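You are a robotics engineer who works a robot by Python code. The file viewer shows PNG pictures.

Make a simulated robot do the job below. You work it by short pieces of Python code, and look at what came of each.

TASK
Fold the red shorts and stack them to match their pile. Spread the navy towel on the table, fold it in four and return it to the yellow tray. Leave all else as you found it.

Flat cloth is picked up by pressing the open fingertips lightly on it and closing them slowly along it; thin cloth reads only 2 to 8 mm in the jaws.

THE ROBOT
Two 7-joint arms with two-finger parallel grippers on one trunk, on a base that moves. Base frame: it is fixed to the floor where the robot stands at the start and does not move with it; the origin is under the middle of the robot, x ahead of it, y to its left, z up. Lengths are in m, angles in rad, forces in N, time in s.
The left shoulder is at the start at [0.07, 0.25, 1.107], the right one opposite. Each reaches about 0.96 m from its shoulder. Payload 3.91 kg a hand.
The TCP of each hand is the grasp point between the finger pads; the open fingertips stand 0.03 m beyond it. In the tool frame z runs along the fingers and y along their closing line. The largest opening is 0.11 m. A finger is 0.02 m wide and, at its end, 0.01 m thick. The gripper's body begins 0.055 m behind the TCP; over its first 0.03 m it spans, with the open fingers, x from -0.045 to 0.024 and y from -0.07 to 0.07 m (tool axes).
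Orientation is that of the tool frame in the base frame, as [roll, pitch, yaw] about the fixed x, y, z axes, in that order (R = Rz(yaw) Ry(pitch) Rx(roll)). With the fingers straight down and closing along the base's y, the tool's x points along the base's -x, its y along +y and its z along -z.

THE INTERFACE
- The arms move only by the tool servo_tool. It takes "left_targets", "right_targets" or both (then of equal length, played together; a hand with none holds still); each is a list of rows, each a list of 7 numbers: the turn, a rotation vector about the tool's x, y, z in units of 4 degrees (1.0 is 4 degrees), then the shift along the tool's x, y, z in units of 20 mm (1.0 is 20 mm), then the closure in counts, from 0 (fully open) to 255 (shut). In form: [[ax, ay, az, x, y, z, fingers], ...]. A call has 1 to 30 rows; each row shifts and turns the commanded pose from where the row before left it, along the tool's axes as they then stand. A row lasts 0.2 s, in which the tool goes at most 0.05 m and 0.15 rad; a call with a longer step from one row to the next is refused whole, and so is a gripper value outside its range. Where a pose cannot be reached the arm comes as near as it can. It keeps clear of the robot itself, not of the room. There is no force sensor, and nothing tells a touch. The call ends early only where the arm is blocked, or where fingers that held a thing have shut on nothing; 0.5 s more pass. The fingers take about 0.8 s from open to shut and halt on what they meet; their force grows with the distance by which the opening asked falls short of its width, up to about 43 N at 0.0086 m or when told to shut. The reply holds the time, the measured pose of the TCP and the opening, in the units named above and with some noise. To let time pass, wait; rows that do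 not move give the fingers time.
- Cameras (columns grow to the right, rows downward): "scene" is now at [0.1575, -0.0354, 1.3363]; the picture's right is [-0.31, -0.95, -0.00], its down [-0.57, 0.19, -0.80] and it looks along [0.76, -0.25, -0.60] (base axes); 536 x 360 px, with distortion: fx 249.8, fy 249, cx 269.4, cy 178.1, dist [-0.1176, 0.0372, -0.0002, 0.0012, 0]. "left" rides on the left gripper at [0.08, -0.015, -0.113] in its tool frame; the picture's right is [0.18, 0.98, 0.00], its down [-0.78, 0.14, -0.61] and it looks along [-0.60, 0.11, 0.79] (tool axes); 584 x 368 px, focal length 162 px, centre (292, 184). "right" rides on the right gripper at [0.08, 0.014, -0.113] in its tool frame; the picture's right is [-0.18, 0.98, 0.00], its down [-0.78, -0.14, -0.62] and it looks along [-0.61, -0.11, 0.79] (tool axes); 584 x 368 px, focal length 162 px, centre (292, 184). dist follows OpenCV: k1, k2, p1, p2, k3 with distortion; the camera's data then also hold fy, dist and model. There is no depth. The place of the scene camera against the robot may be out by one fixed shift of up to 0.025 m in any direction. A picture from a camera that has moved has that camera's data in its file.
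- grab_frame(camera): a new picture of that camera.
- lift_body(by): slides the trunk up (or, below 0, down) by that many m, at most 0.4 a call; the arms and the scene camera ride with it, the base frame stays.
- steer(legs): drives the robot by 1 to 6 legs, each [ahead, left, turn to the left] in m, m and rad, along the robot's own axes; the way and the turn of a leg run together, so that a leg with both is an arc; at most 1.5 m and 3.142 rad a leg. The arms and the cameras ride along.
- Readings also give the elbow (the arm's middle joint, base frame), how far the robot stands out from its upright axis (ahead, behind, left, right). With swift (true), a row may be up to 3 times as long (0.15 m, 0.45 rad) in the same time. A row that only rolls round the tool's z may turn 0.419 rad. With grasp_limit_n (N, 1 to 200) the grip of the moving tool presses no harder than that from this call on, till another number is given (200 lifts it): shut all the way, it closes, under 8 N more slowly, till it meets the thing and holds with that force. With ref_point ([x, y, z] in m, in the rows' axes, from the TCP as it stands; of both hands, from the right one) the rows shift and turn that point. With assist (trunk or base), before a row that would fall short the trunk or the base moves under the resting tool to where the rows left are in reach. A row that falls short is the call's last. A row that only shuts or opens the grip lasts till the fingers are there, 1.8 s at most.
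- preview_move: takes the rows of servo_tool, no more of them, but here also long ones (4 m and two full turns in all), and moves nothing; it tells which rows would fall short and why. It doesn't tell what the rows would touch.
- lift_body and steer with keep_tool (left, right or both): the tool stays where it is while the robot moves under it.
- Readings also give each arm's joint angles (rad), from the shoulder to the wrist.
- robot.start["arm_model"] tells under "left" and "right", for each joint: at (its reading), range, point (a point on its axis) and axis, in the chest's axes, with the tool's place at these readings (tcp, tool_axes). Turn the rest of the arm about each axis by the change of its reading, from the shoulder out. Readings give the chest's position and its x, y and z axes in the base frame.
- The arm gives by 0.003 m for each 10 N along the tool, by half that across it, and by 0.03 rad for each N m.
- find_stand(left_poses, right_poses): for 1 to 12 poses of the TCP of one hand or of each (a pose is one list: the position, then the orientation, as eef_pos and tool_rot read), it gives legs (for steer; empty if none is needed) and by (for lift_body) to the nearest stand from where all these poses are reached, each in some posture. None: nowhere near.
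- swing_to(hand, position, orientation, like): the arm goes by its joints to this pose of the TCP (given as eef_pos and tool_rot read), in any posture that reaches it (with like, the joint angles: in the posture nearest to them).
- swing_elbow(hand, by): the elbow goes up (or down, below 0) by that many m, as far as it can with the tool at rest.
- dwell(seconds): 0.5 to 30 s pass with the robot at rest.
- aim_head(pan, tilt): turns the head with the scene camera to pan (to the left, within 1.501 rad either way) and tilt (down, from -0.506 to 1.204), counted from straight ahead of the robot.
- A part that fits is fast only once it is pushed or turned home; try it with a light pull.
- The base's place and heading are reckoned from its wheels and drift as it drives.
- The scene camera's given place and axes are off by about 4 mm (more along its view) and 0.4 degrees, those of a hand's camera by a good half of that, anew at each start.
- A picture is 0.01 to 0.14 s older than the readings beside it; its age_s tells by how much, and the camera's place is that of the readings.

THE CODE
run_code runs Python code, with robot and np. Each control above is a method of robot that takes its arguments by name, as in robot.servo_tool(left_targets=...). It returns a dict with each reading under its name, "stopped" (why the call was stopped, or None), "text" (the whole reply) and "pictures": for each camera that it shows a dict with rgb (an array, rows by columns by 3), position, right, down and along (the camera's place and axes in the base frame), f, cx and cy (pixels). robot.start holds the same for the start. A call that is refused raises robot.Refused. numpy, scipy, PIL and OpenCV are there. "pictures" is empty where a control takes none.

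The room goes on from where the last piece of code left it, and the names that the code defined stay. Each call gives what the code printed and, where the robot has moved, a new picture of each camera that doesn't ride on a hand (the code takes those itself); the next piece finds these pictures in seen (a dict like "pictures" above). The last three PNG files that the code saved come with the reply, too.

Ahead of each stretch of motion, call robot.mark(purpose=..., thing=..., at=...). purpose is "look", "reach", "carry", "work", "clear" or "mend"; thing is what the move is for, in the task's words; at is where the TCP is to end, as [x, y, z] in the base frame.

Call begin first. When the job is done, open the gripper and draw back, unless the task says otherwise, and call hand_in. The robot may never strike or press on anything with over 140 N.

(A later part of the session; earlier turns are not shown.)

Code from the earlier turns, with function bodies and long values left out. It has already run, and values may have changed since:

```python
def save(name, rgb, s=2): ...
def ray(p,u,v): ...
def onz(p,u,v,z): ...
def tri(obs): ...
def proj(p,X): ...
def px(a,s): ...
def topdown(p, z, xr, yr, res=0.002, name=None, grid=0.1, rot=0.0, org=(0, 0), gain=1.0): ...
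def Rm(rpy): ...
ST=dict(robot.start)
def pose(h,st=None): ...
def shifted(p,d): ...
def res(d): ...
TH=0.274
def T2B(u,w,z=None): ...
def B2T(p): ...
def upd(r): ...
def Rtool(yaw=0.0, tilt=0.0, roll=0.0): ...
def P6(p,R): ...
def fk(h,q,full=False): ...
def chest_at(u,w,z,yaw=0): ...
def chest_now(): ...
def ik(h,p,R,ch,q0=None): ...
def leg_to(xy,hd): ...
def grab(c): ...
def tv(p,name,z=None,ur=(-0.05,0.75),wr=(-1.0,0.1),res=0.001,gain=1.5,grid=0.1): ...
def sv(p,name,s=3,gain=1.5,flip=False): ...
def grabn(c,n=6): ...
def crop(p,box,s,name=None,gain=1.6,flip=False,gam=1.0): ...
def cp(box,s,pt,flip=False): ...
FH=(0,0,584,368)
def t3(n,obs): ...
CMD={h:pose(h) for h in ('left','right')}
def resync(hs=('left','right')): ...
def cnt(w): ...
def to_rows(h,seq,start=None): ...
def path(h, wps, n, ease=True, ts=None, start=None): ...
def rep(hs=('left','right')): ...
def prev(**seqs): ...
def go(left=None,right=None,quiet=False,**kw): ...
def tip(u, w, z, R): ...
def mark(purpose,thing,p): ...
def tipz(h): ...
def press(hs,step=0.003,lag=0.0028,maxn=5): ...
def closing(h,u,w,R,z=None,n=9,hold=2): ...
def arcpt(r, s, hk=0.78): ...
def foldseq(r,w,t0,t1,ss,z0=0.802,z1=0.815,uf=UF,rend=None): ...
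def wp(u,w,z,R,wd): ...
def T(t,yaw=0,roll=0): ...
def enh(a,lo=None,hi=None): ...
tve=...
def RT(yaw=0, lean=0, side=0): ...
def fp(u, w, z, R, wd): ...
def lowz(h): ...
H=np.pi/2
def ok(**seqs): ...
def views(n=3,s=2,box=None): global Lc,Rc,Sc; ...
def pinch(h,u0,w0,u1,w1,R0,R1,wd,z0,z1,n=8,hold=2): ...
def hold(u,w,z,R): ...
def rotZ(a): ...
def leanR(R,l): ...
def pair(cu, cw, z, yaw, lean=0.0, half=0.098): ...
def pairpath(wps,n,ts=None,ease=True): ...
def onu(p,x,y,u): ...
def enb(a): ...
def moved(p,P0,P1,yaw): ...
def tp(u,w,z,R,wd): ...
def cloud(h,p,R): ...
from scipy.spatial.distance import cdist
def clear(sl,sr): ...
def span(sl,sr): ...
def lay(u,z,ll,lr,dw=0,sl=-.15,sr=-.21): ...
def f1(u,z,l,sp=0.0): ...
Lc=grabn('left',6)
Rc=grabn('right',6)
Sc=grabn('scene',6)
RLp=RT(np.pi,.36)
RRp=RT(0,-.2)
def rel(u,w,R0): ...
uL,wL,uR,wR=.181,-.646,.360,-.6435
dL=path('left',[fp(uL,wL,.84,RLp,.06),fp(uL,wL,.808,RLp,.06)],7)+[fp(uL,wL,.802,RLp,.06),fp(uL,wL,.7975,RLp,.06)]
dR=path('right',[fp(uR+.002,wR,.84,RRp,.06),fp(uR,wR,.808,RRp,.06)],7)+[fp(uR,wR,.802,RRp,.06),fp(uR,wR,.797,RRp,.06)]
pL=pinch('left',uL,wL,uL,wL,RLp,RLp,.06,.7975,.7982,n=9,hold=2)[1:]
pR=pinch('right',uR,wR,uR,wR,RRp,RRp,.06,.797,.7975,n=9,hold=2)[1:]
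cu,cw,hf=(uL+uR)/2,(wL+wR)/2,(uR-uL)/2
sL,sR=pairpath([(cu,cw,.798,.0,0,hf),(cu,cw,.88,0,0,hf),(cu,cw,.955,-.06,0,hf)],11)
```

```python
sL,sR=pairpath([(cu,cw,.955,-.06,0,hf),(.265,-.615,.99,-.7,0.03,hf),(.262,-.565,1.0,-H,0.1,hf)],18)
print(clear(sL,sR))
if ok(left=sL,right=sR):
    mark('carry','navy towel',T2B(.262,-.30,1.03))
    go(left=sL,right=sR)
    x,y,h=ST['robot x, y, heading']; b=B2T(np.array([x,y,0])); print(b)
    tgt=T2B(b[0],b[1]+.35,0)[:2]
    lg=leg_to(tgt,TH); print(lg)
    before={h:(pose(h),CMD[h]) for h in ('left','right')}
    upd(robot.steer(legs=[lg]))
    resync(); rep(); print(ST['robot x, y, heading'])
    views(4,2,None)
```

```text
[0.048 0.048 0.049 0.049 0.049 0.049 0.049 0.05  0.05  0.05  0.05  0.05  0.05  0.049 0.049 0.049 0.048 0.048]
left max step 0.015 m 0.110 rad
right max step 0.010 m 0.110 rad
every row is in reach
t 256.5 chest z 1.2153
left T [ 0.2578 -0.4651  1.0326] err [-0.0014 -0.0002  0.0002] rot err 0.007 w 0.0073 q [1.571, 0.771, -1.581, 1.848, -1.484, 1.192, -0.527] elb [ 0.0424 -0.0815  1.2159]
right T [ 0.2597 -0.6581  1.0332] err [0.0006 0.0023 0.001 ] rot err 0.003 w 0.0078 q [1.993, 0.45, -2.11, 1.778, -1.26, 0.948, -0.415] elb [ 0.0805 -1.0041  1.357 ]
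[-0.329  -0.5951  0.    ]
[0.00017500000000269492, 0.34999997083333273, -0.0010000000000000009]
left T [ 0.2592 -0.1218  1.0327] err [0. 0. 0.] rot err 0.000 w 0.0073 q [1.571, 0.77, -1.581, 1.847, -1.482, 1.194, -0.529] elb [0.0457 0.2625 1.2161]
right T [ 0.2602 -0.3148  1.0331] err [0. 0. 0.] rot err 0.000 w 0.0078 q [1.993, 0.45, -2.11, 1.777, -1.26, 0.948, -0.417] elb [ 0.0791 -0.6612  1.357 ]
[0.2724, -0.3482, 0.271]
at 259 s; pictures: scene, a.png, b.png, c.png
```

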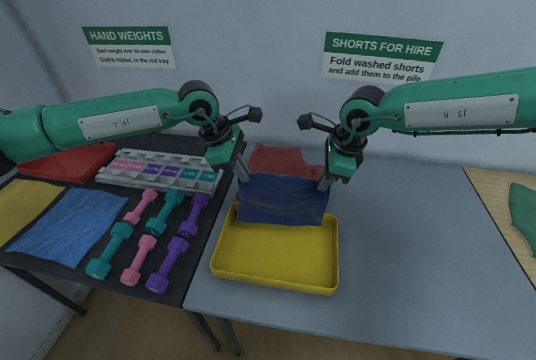

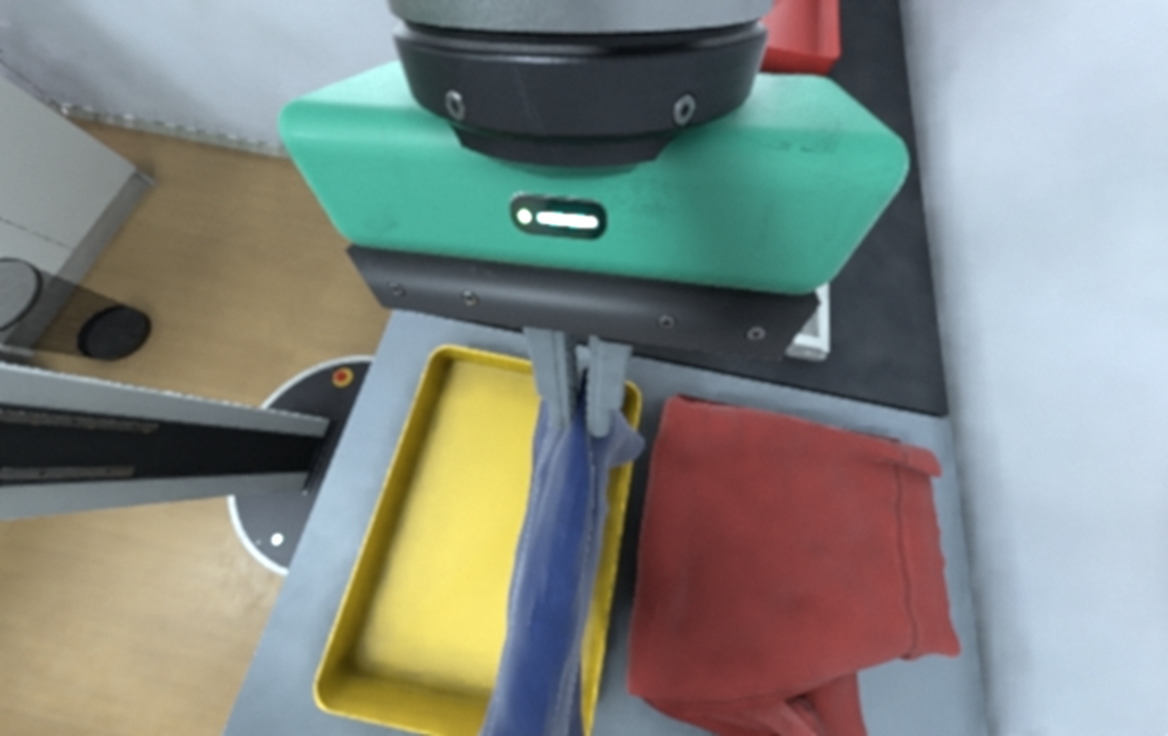

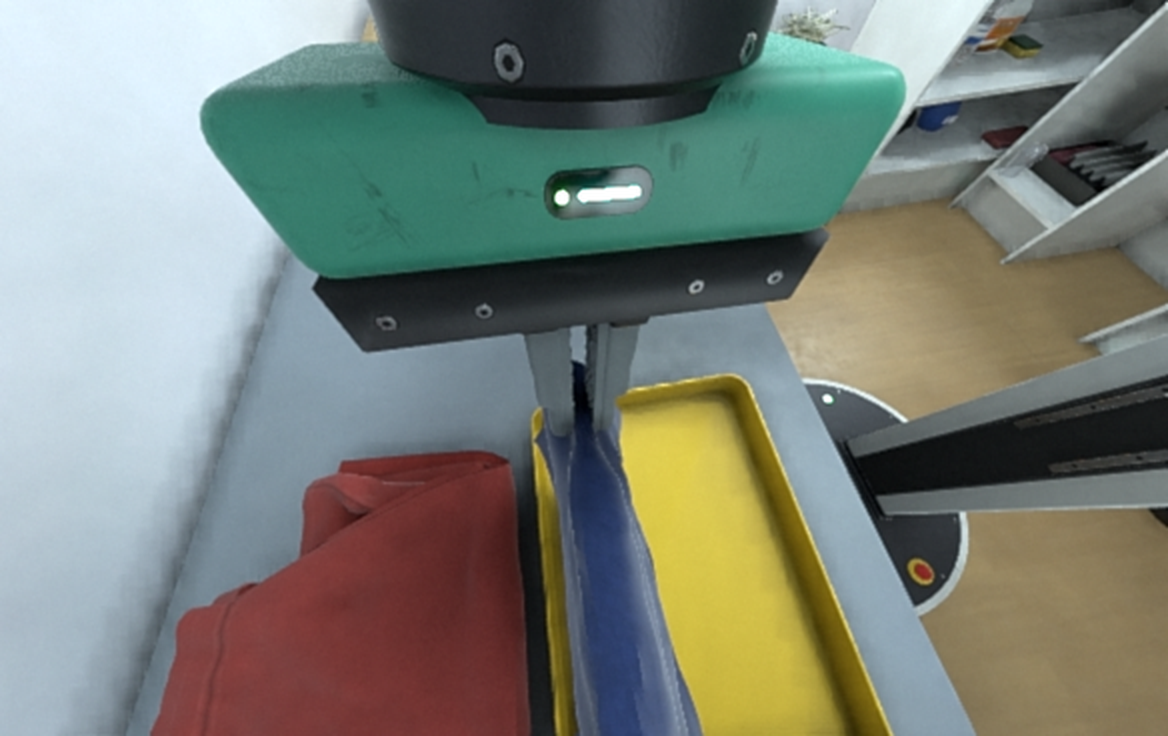

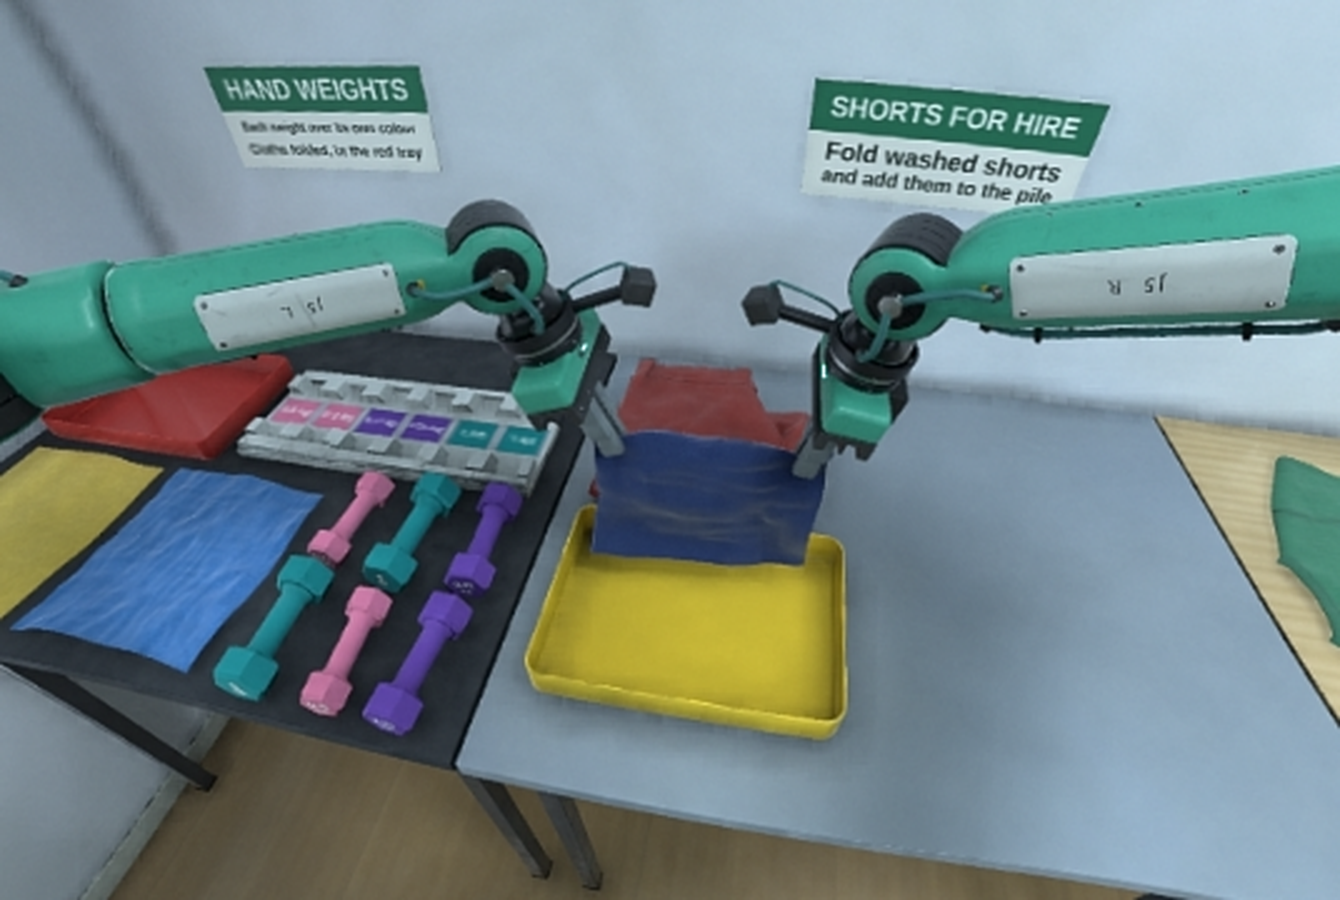

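```python
tve(Sc,'c.png',0.845,(0.0,0.45),(-0.45,0.03),0.0005,0.05,1.5)
tve(Lc,'a.png',0.845,(0.0,0.45),(-0.45,0.03),0.0005,0.05,1.4)
tve(Rc,'b.png',0.845,(0.0,0.45),(-0.45,0.03),0.0005,0.05,1.4)
S=lambda x,y: px((x,y),2.5)
Hh=lambda x,y: cp(FH,2,(x,y),True)
for n,pt in (('BL',(592,553)),('BR',(803,565))):
    for u in (.24,.25,.26,.27): print(n,onu(Sc,*S(*pt),u))
for z in (.875,.885,.9): print('far-left ear',B2T(onz(Lc,*Hh(644,445),z)),'far-right',B2T(onz(Rc,*Hh(535,440),z)))
```

```text
BL [ 0.24   -0.1006  0.8603]
BL [ 0.25   -0.0969  0.8464]
BL [ 0.26   -0.0931  0.8324]
BL [ 0.27   -0.0894  0.8185]
BR [ 0.24   -0.3284  0.8827]
BR [ 0.25   -0.3304  0.8693]
BR [ 0.26   -0.3323  0.8559]
BR [ 0.27   -0.3343  0.8426]
far-left ear [ 0.321  -0.1319  0.875 ] far-right [ 0.3108 -0.3346  0.875 ]
far-left ear [ 0.3189 -0.1328  0.885 ] far-right [ 0.3091 -0.332   0.885 ]
far-left ear [ 0.3158 -0.134   0.9   ] far-right [ 0.3066 -0.328   0.9   ]
at 259 s; pictures: c.png, a.png, b.png
```

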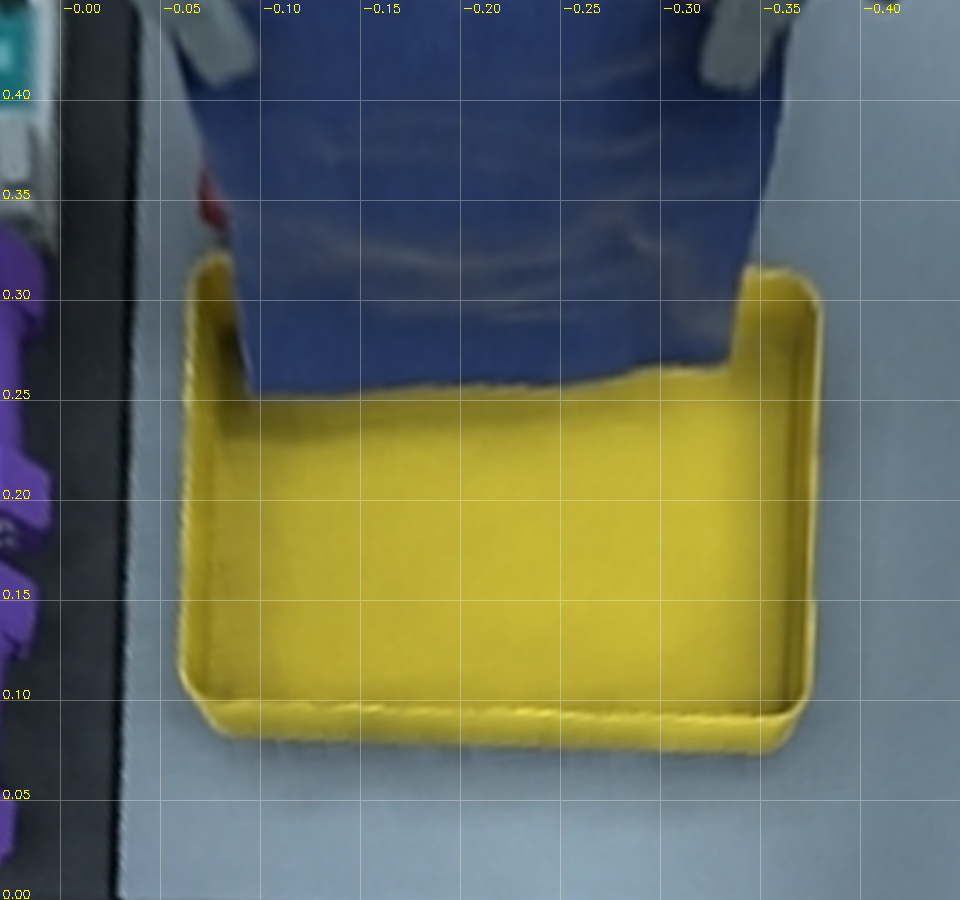

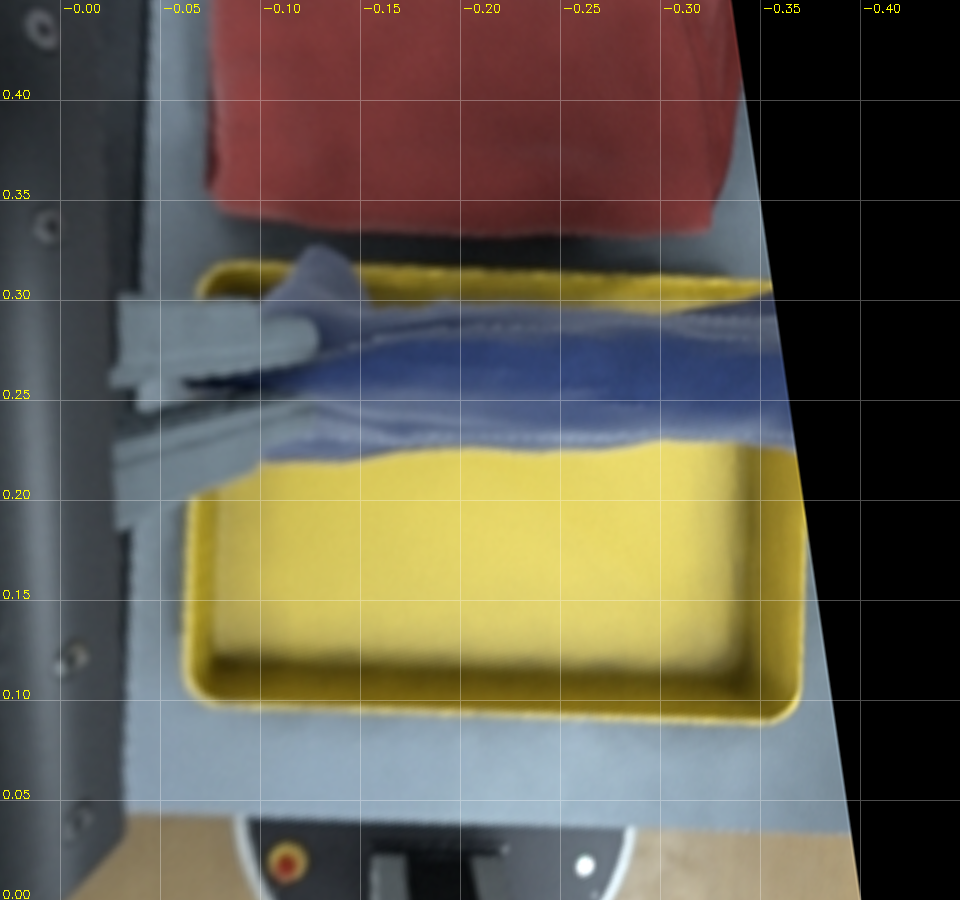

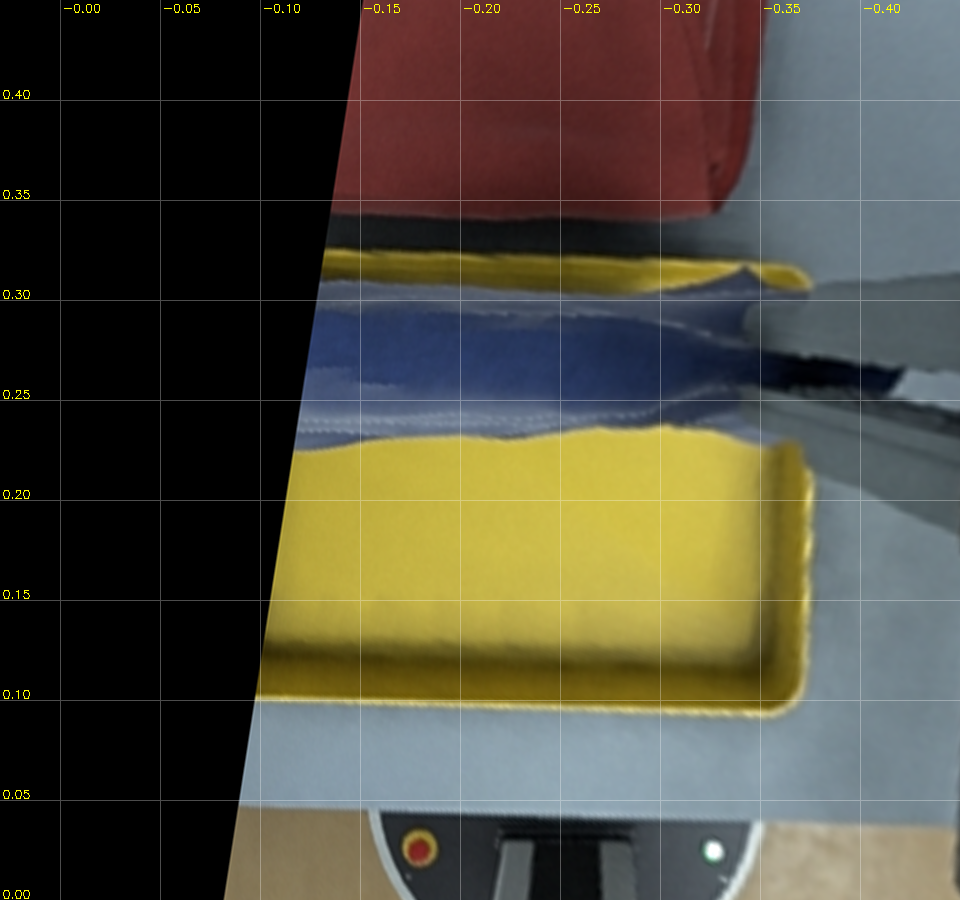

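```python
Y=-H-.022; hf2=.0885; tw=-.218
A=[pair(.268,tw,.975,Y,.3,hf2),pair(.274,tw,.94,Y,.5,hf2)]
sL=path('left',[a[0] for a in A],7); sR=path('right',[a[1] for a in A],7)
print(clear(sL,sR),span(sL,sR))
if ok(left=sL,right=sR):
    mark('carry','navy towel',sR[-1][0])
    go(left=sL,right=sR)
    views(4,2,(190,140,360,310))
```

```text
[0.047 0.047 0.046 0.046 0.046 0.046 0.046] [0.182 0.182 0.182 0.182 0.182 0.182 0.183]
left max step 0.012 m 0.075 rad
right max step 0.012 m 0.075 rad
every row is in reach
t 261.2 chest z 1.2151
left T [ 0.2623 -0.1201  0.9729] err [-0.0004 -0.0012  0.0004] rot err 0.005 w 0.0071 q [1.454, 0.84, -1.66, 2.025, -2.079, 0.942, -0.346] elb [0.0241 0.2821 1.1811]
right T [ 0.258  -0.3127  0.9728] err [ 0.0002 -0.0002  0.0004] rot err 0.006 w 0.0076 q [1.895, 0.459, -2.173, 1.983, -2.087, 0.838, 0.182] elb [ 0.0893 -0.6651  1.321 ]
at 262 s; pictures: scene, a.png, b.png, c.png
```

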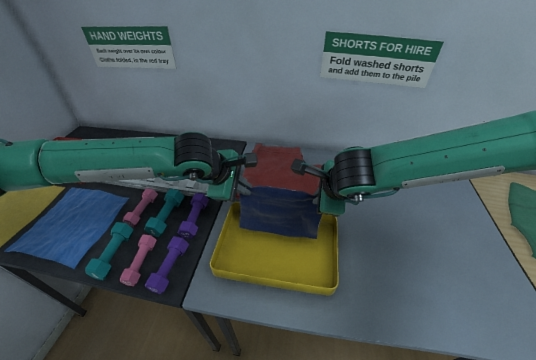

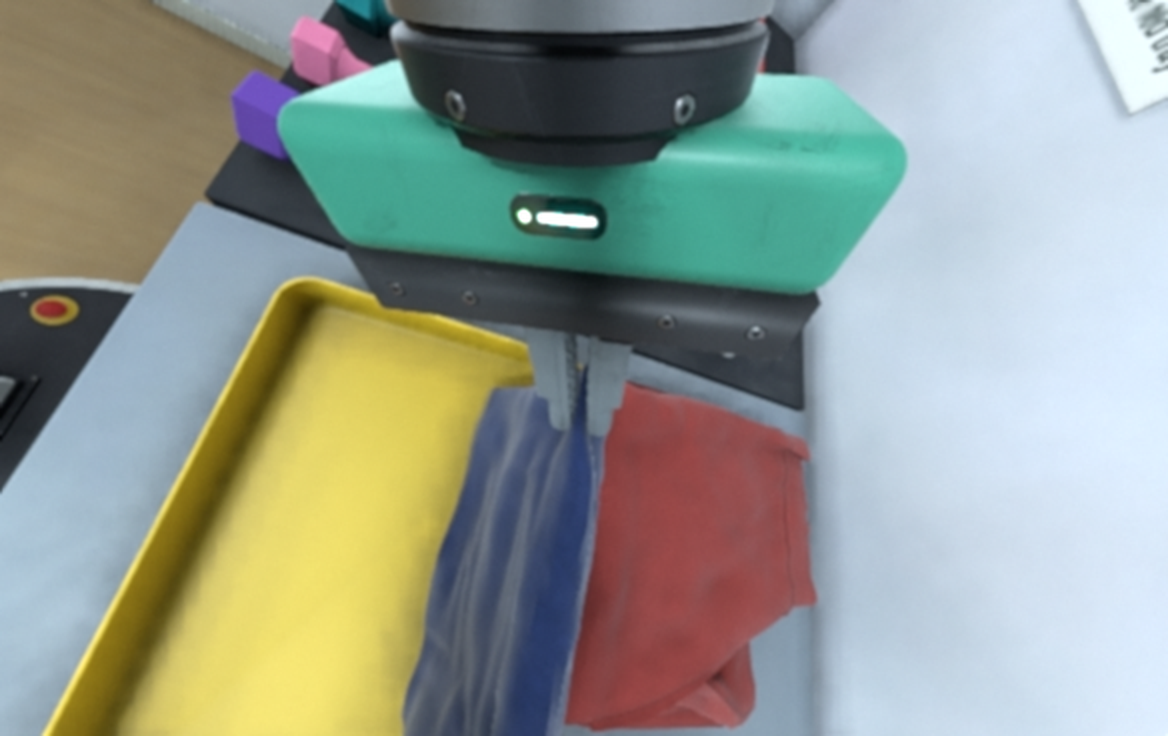

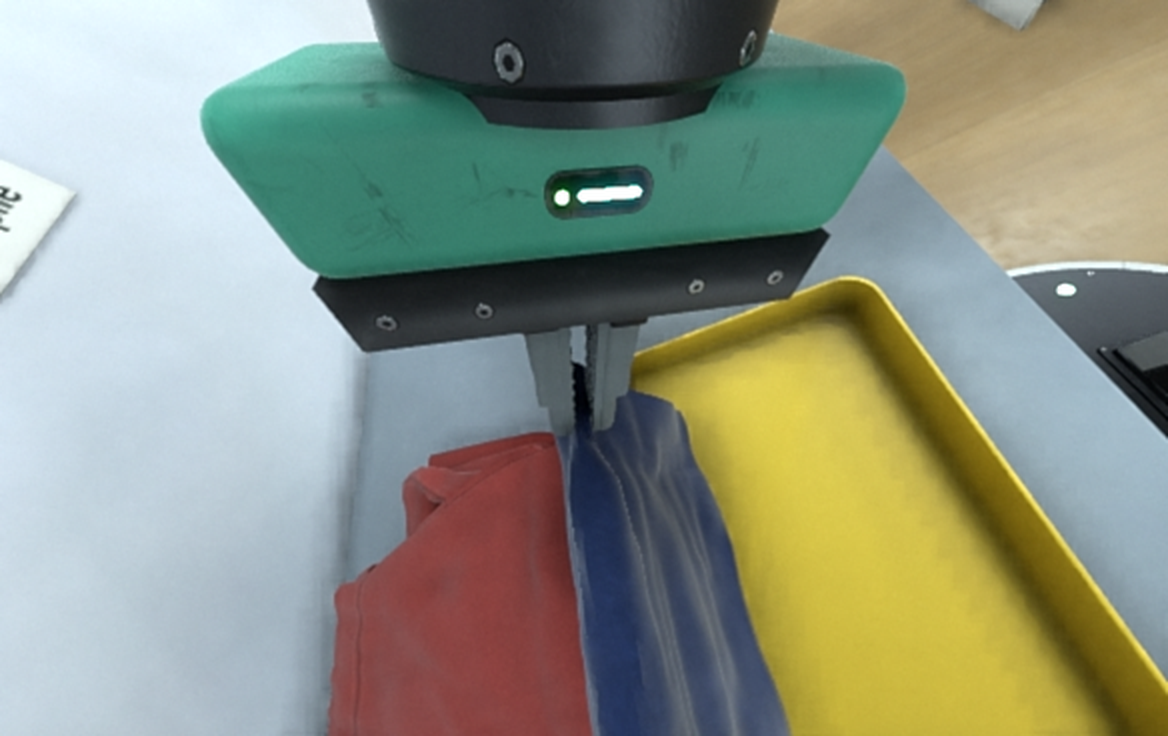

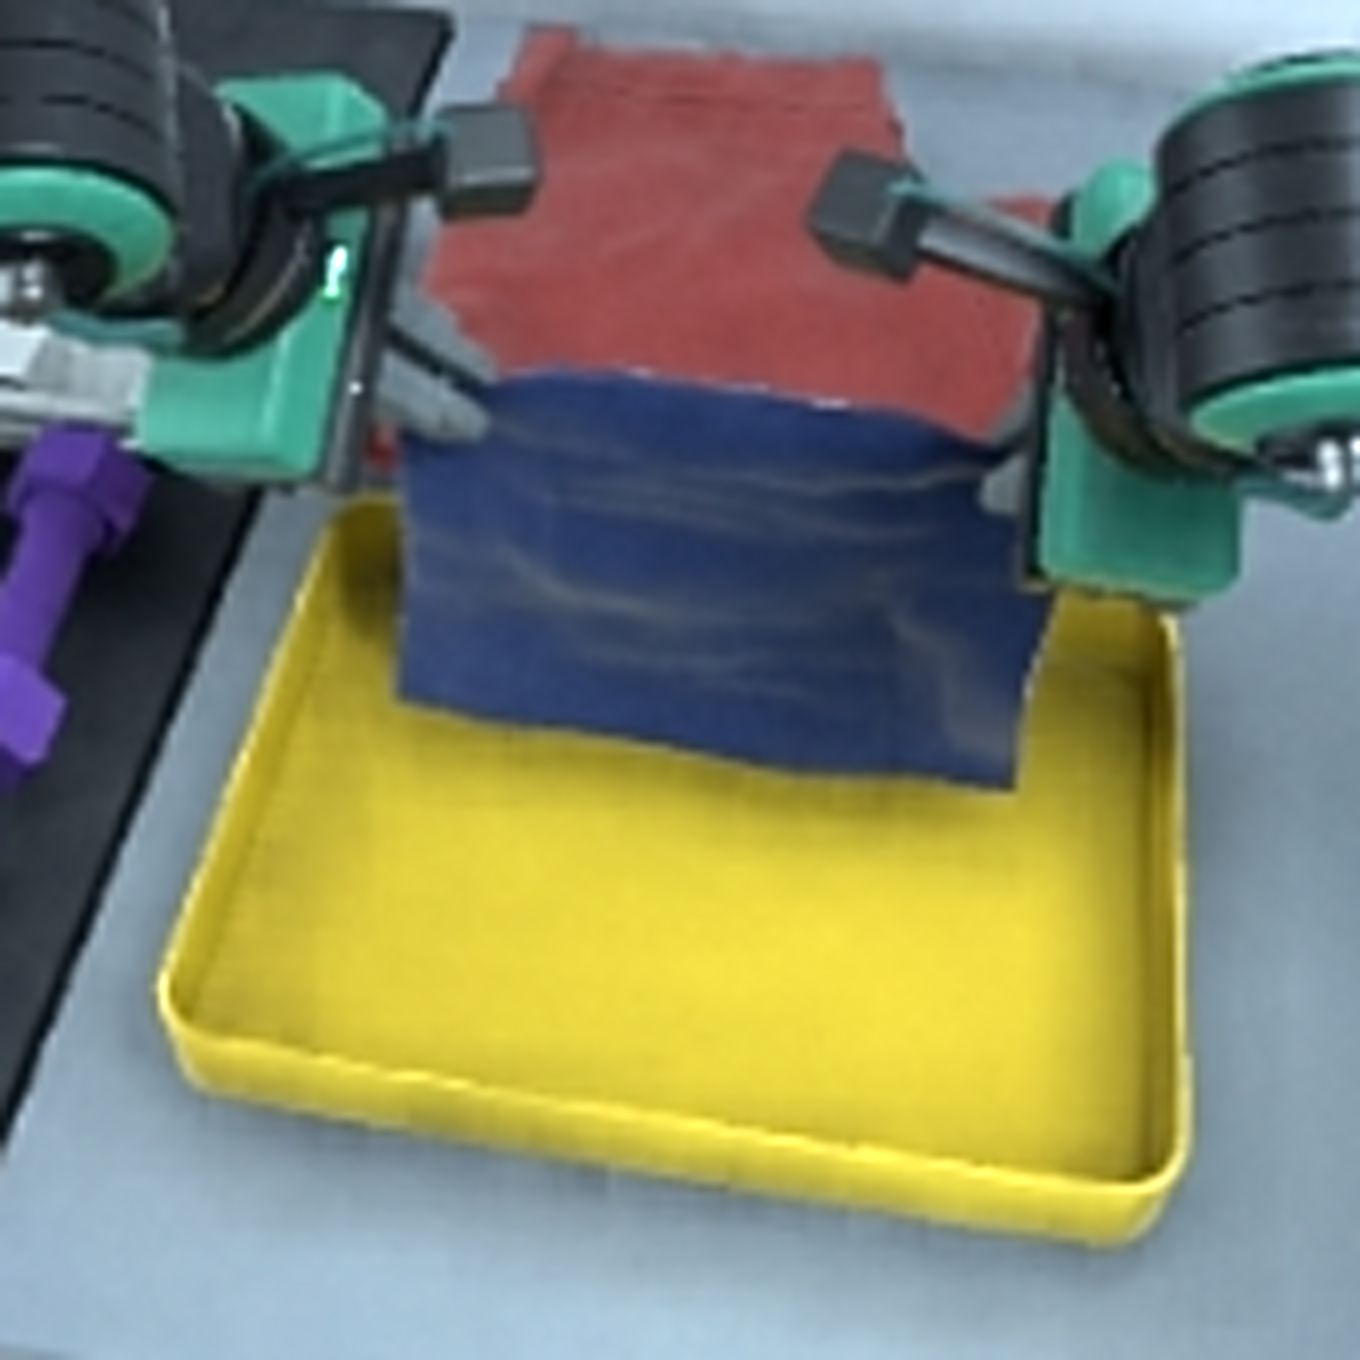

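```python
bx=(190,140,360,310)
t3('BL',[(Sc,*cp(bx,8,(397,696))),(Lc,*Hh(494,390))])
t3('BR',[(Sc,*cp(bx,8,(1016,790))),(Rc,*Hh(682,412))])
for z in (.81,.82,.83): print(z,B2T(onz(Lc,*Hh(440,550),z)),B2T(onz(Rc,*Hh(730,540),z)),B2T(onz(Sc,*cp(bx,8,(700,755)),z)))
```

```text
BL [ 0.2462 -0.1056  0.8252] [0.0015, 0.0015]
BR [ 0.2384 -0.3237  0.8229] [0.0019, 0.0019]
0.81 [ 0.2361 -0.231   0.81  ] [ 0.2377 -0.2261  0.81  ] [ 0.2472 -0.2141  0.81  ]
0.82 [ 0.2352 -0.2284  0.82  ] [ 0.2367 -0.2272  0.82  ] [ 0.2405 -0.2147  0.82  ]
0.83 [ 0.2343 -0.2257  0.83  ] [ 0.2358 -0.2283  0.83  ] [ 0.2338 -0.2153  0.83  ]
at 262 s; pictures: none, as the robot has not moved
```

```python
A=[pair(.285,tw,.975,Y,.5,hf2),pair(.33,tw,.988,Y,.5,hf2),pair(.364,tw,.978,Y,.5,hf2),pair(.364,tw,.956,Y,.5,hf2)]
sL=path('left',[a[0] for a in A],11); sR=path('right',[a[1] for a in A],11)
if ok(left=sL,right=sR):
    mark('carry','navy towel',sR[-1][0])
    go(left=sL,right=sR)
    views(4,2,(190,120,360,290))
```

```text
left max step 0.019 m 0.000 rad
right max step 0.019 m 0.000 rad
every row is in reach
t 264.7 chest z 1.2145
left T [ 0.3525 -0.1205  0.9887] err [-0.0002 -0.0015  0.0002] rot err 0.006 w 0.0071 q [1.489, 0.73, -1.63, 1.738, -1.894, 0.908, -0.574] elb [0.0541 0.2495 1.1879]
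right T [ 0.3478 -0.3123  0.9889] err [-0.0001  0.0002  0.0005] rot err 0.006 w 0.0076 q [1.881, 0.408, -2.152, 1.707, -1.862, 0.756, -0.112] elb [ 0.099  -0.6458  1.319 ]
at 266 s; pictures: scene, a.png, b.png, c.png
```

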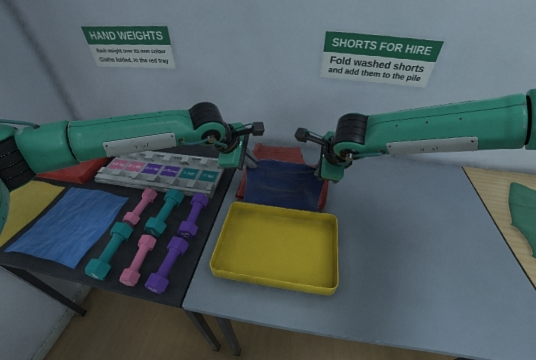

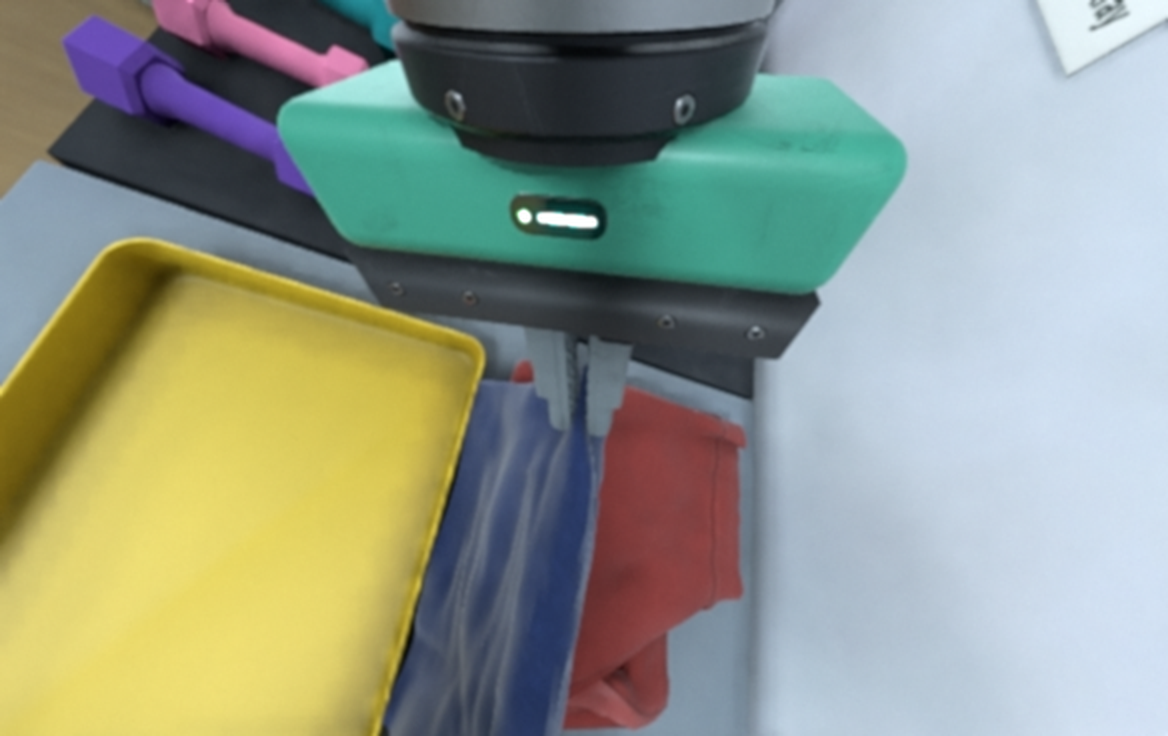

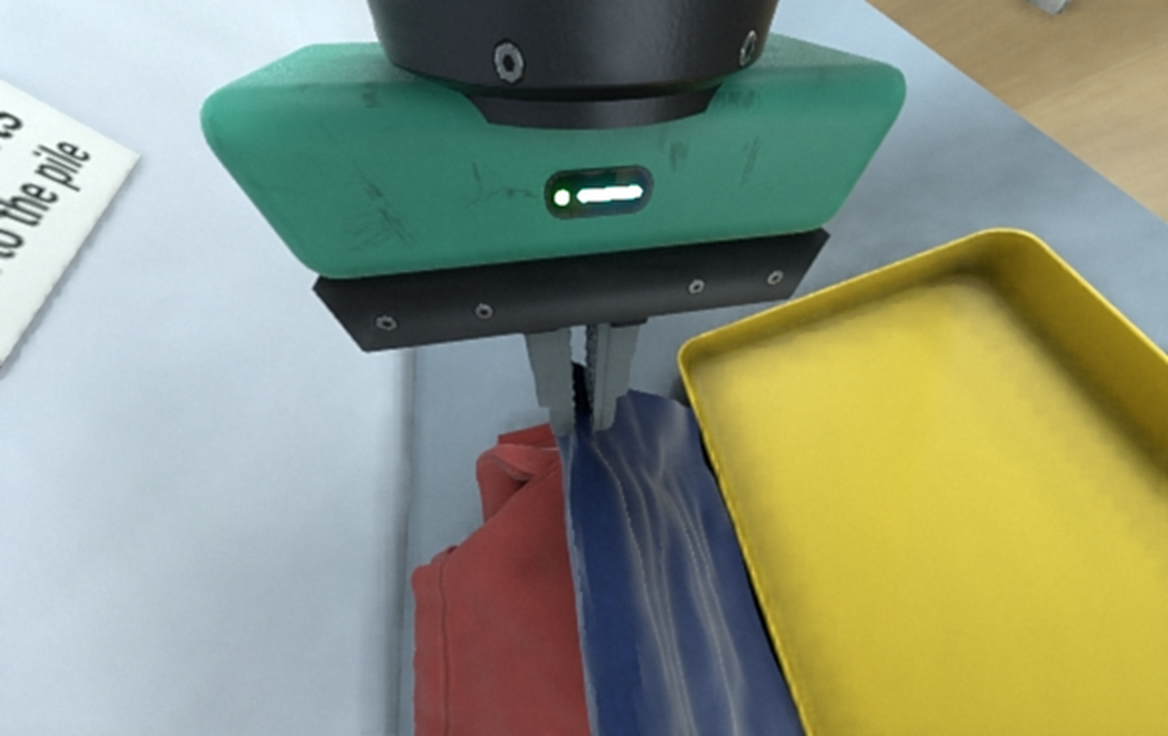

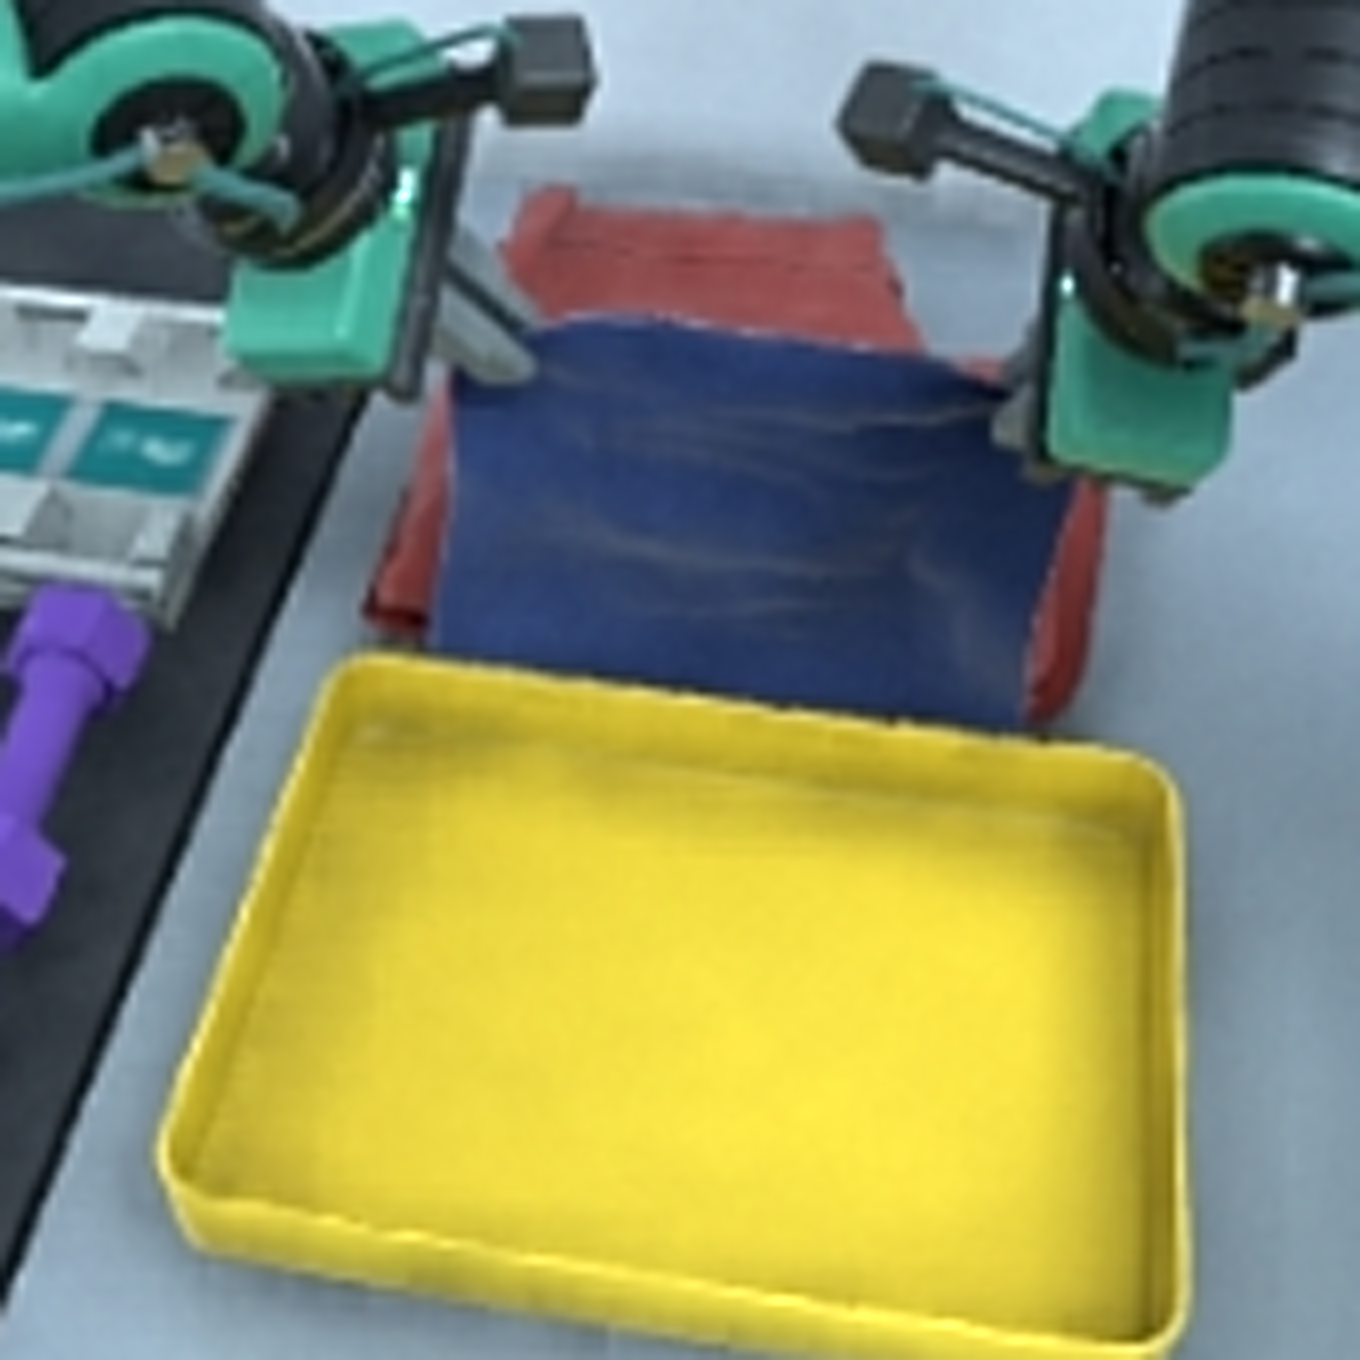

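```python
A=[pair(.33,tw,.942,Y,.5,hf2),pair(.28,tw,.915,Y,.52,hf2),pair(.23,tw,.882,Y,.56,hf2),pair(.19,tw,.85,Y,.6,hf2),pair(.15,tw,.82,Y,.6,hf2)]
sL=path('left',[a[0] for a in A],20); sR=path('right',[a[1] for a in A],20)
print(B2T(sL[-1][0]+.03*sL[-1][1][:,2]),B2T(sR[-1][0]+.03*sR[-1][1][:,2]))
def bodypts(p,R,wd):
    pts=[(x,y,z) for x in np.linspace(-.045,.024,6) for y in np.linspace(-.07,.07,15) for z in (-.055,-.07,-.085)]
    for s in np.linspace(0,.085,18):
        t=.010 if s<.015 else .014+(s-.015)*.1
        for x in (-.01,0,.01):
            for sg in (-1,1): pts.append((x,sg*(wd/2+t),.03-s))
    return np.array([B2T(q) for q in p+np.array(pts)@R.T])
def rimpts():
    c=np.array([.2075,-.22]); a=-.025; Rm=np.array([[np.cos(a),-np.sin(a)],[np.sin(a),np.cos(a)]])
    P=[(x,y) for x in (-.109,.109) for y in np.linspace(-.155,.155,120)]+[(x,y) for y in (-.155,.155) for x in np.linspace(-.109,.109,80)]
    P=np.array(P)@Rm.T+c
    return np.vstack([np.c_[P,np.full(len(P),z)] for z in (.846,.835,.82)])
RIM=rimpts()
def rimclear(s): return np.array([cdist(bodypts(p,R,max(.008,.11*(1-g/255))),RIM).min() for p,R,g in s]).round(3)
print(rimclear(sL[-6:]),rimclear(sR[-6:]),bodypts(*sL[-1][:2],.008)[:,2].min())
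if ok(left=sL,right=sR):
    mark('carry','navy towel',sR[-1][0])
    go(left=sL,right=sR)
    views(4,2,(190,150,360,320))
```

```text
[ 0.1519 -0.1295  0.8284] [ 0.1481 -0.3065  0.8274]
[0.027 0.024 0.023 0.023 0.018 0.011] [0.033 0.03  0.03  0.026 0.017 0.011] 0.8177419766582892
left max step 0.017 m 0.012 rad
right max step 0.017 m 0.012 rad
every row is in reach
t 270.1 chest z 1.2166
left T [ 0.1361 -0.1203  0.8516] err [-0.0002 -0.0014 -0.0001] rot err 0.006 w 0.0071 q [1.089, 0.906, -1.747, 2.258, -2.782, 0.962, 0.003] elb [-0.0245  0.3008  1.092 ]
right T [ 0.1314 -0.3123  0.8517] err [0.0001 0.0001 0.0001] rot err 0.005 w 0.0076 q [1.55, 0.438, -2.239, 2.21, -2.74, 1.15, 0.613] elb [ 0.1079 -0.6576  1.1971]
at 270 s; pictures: scene, a.png, b.png, c.png
```

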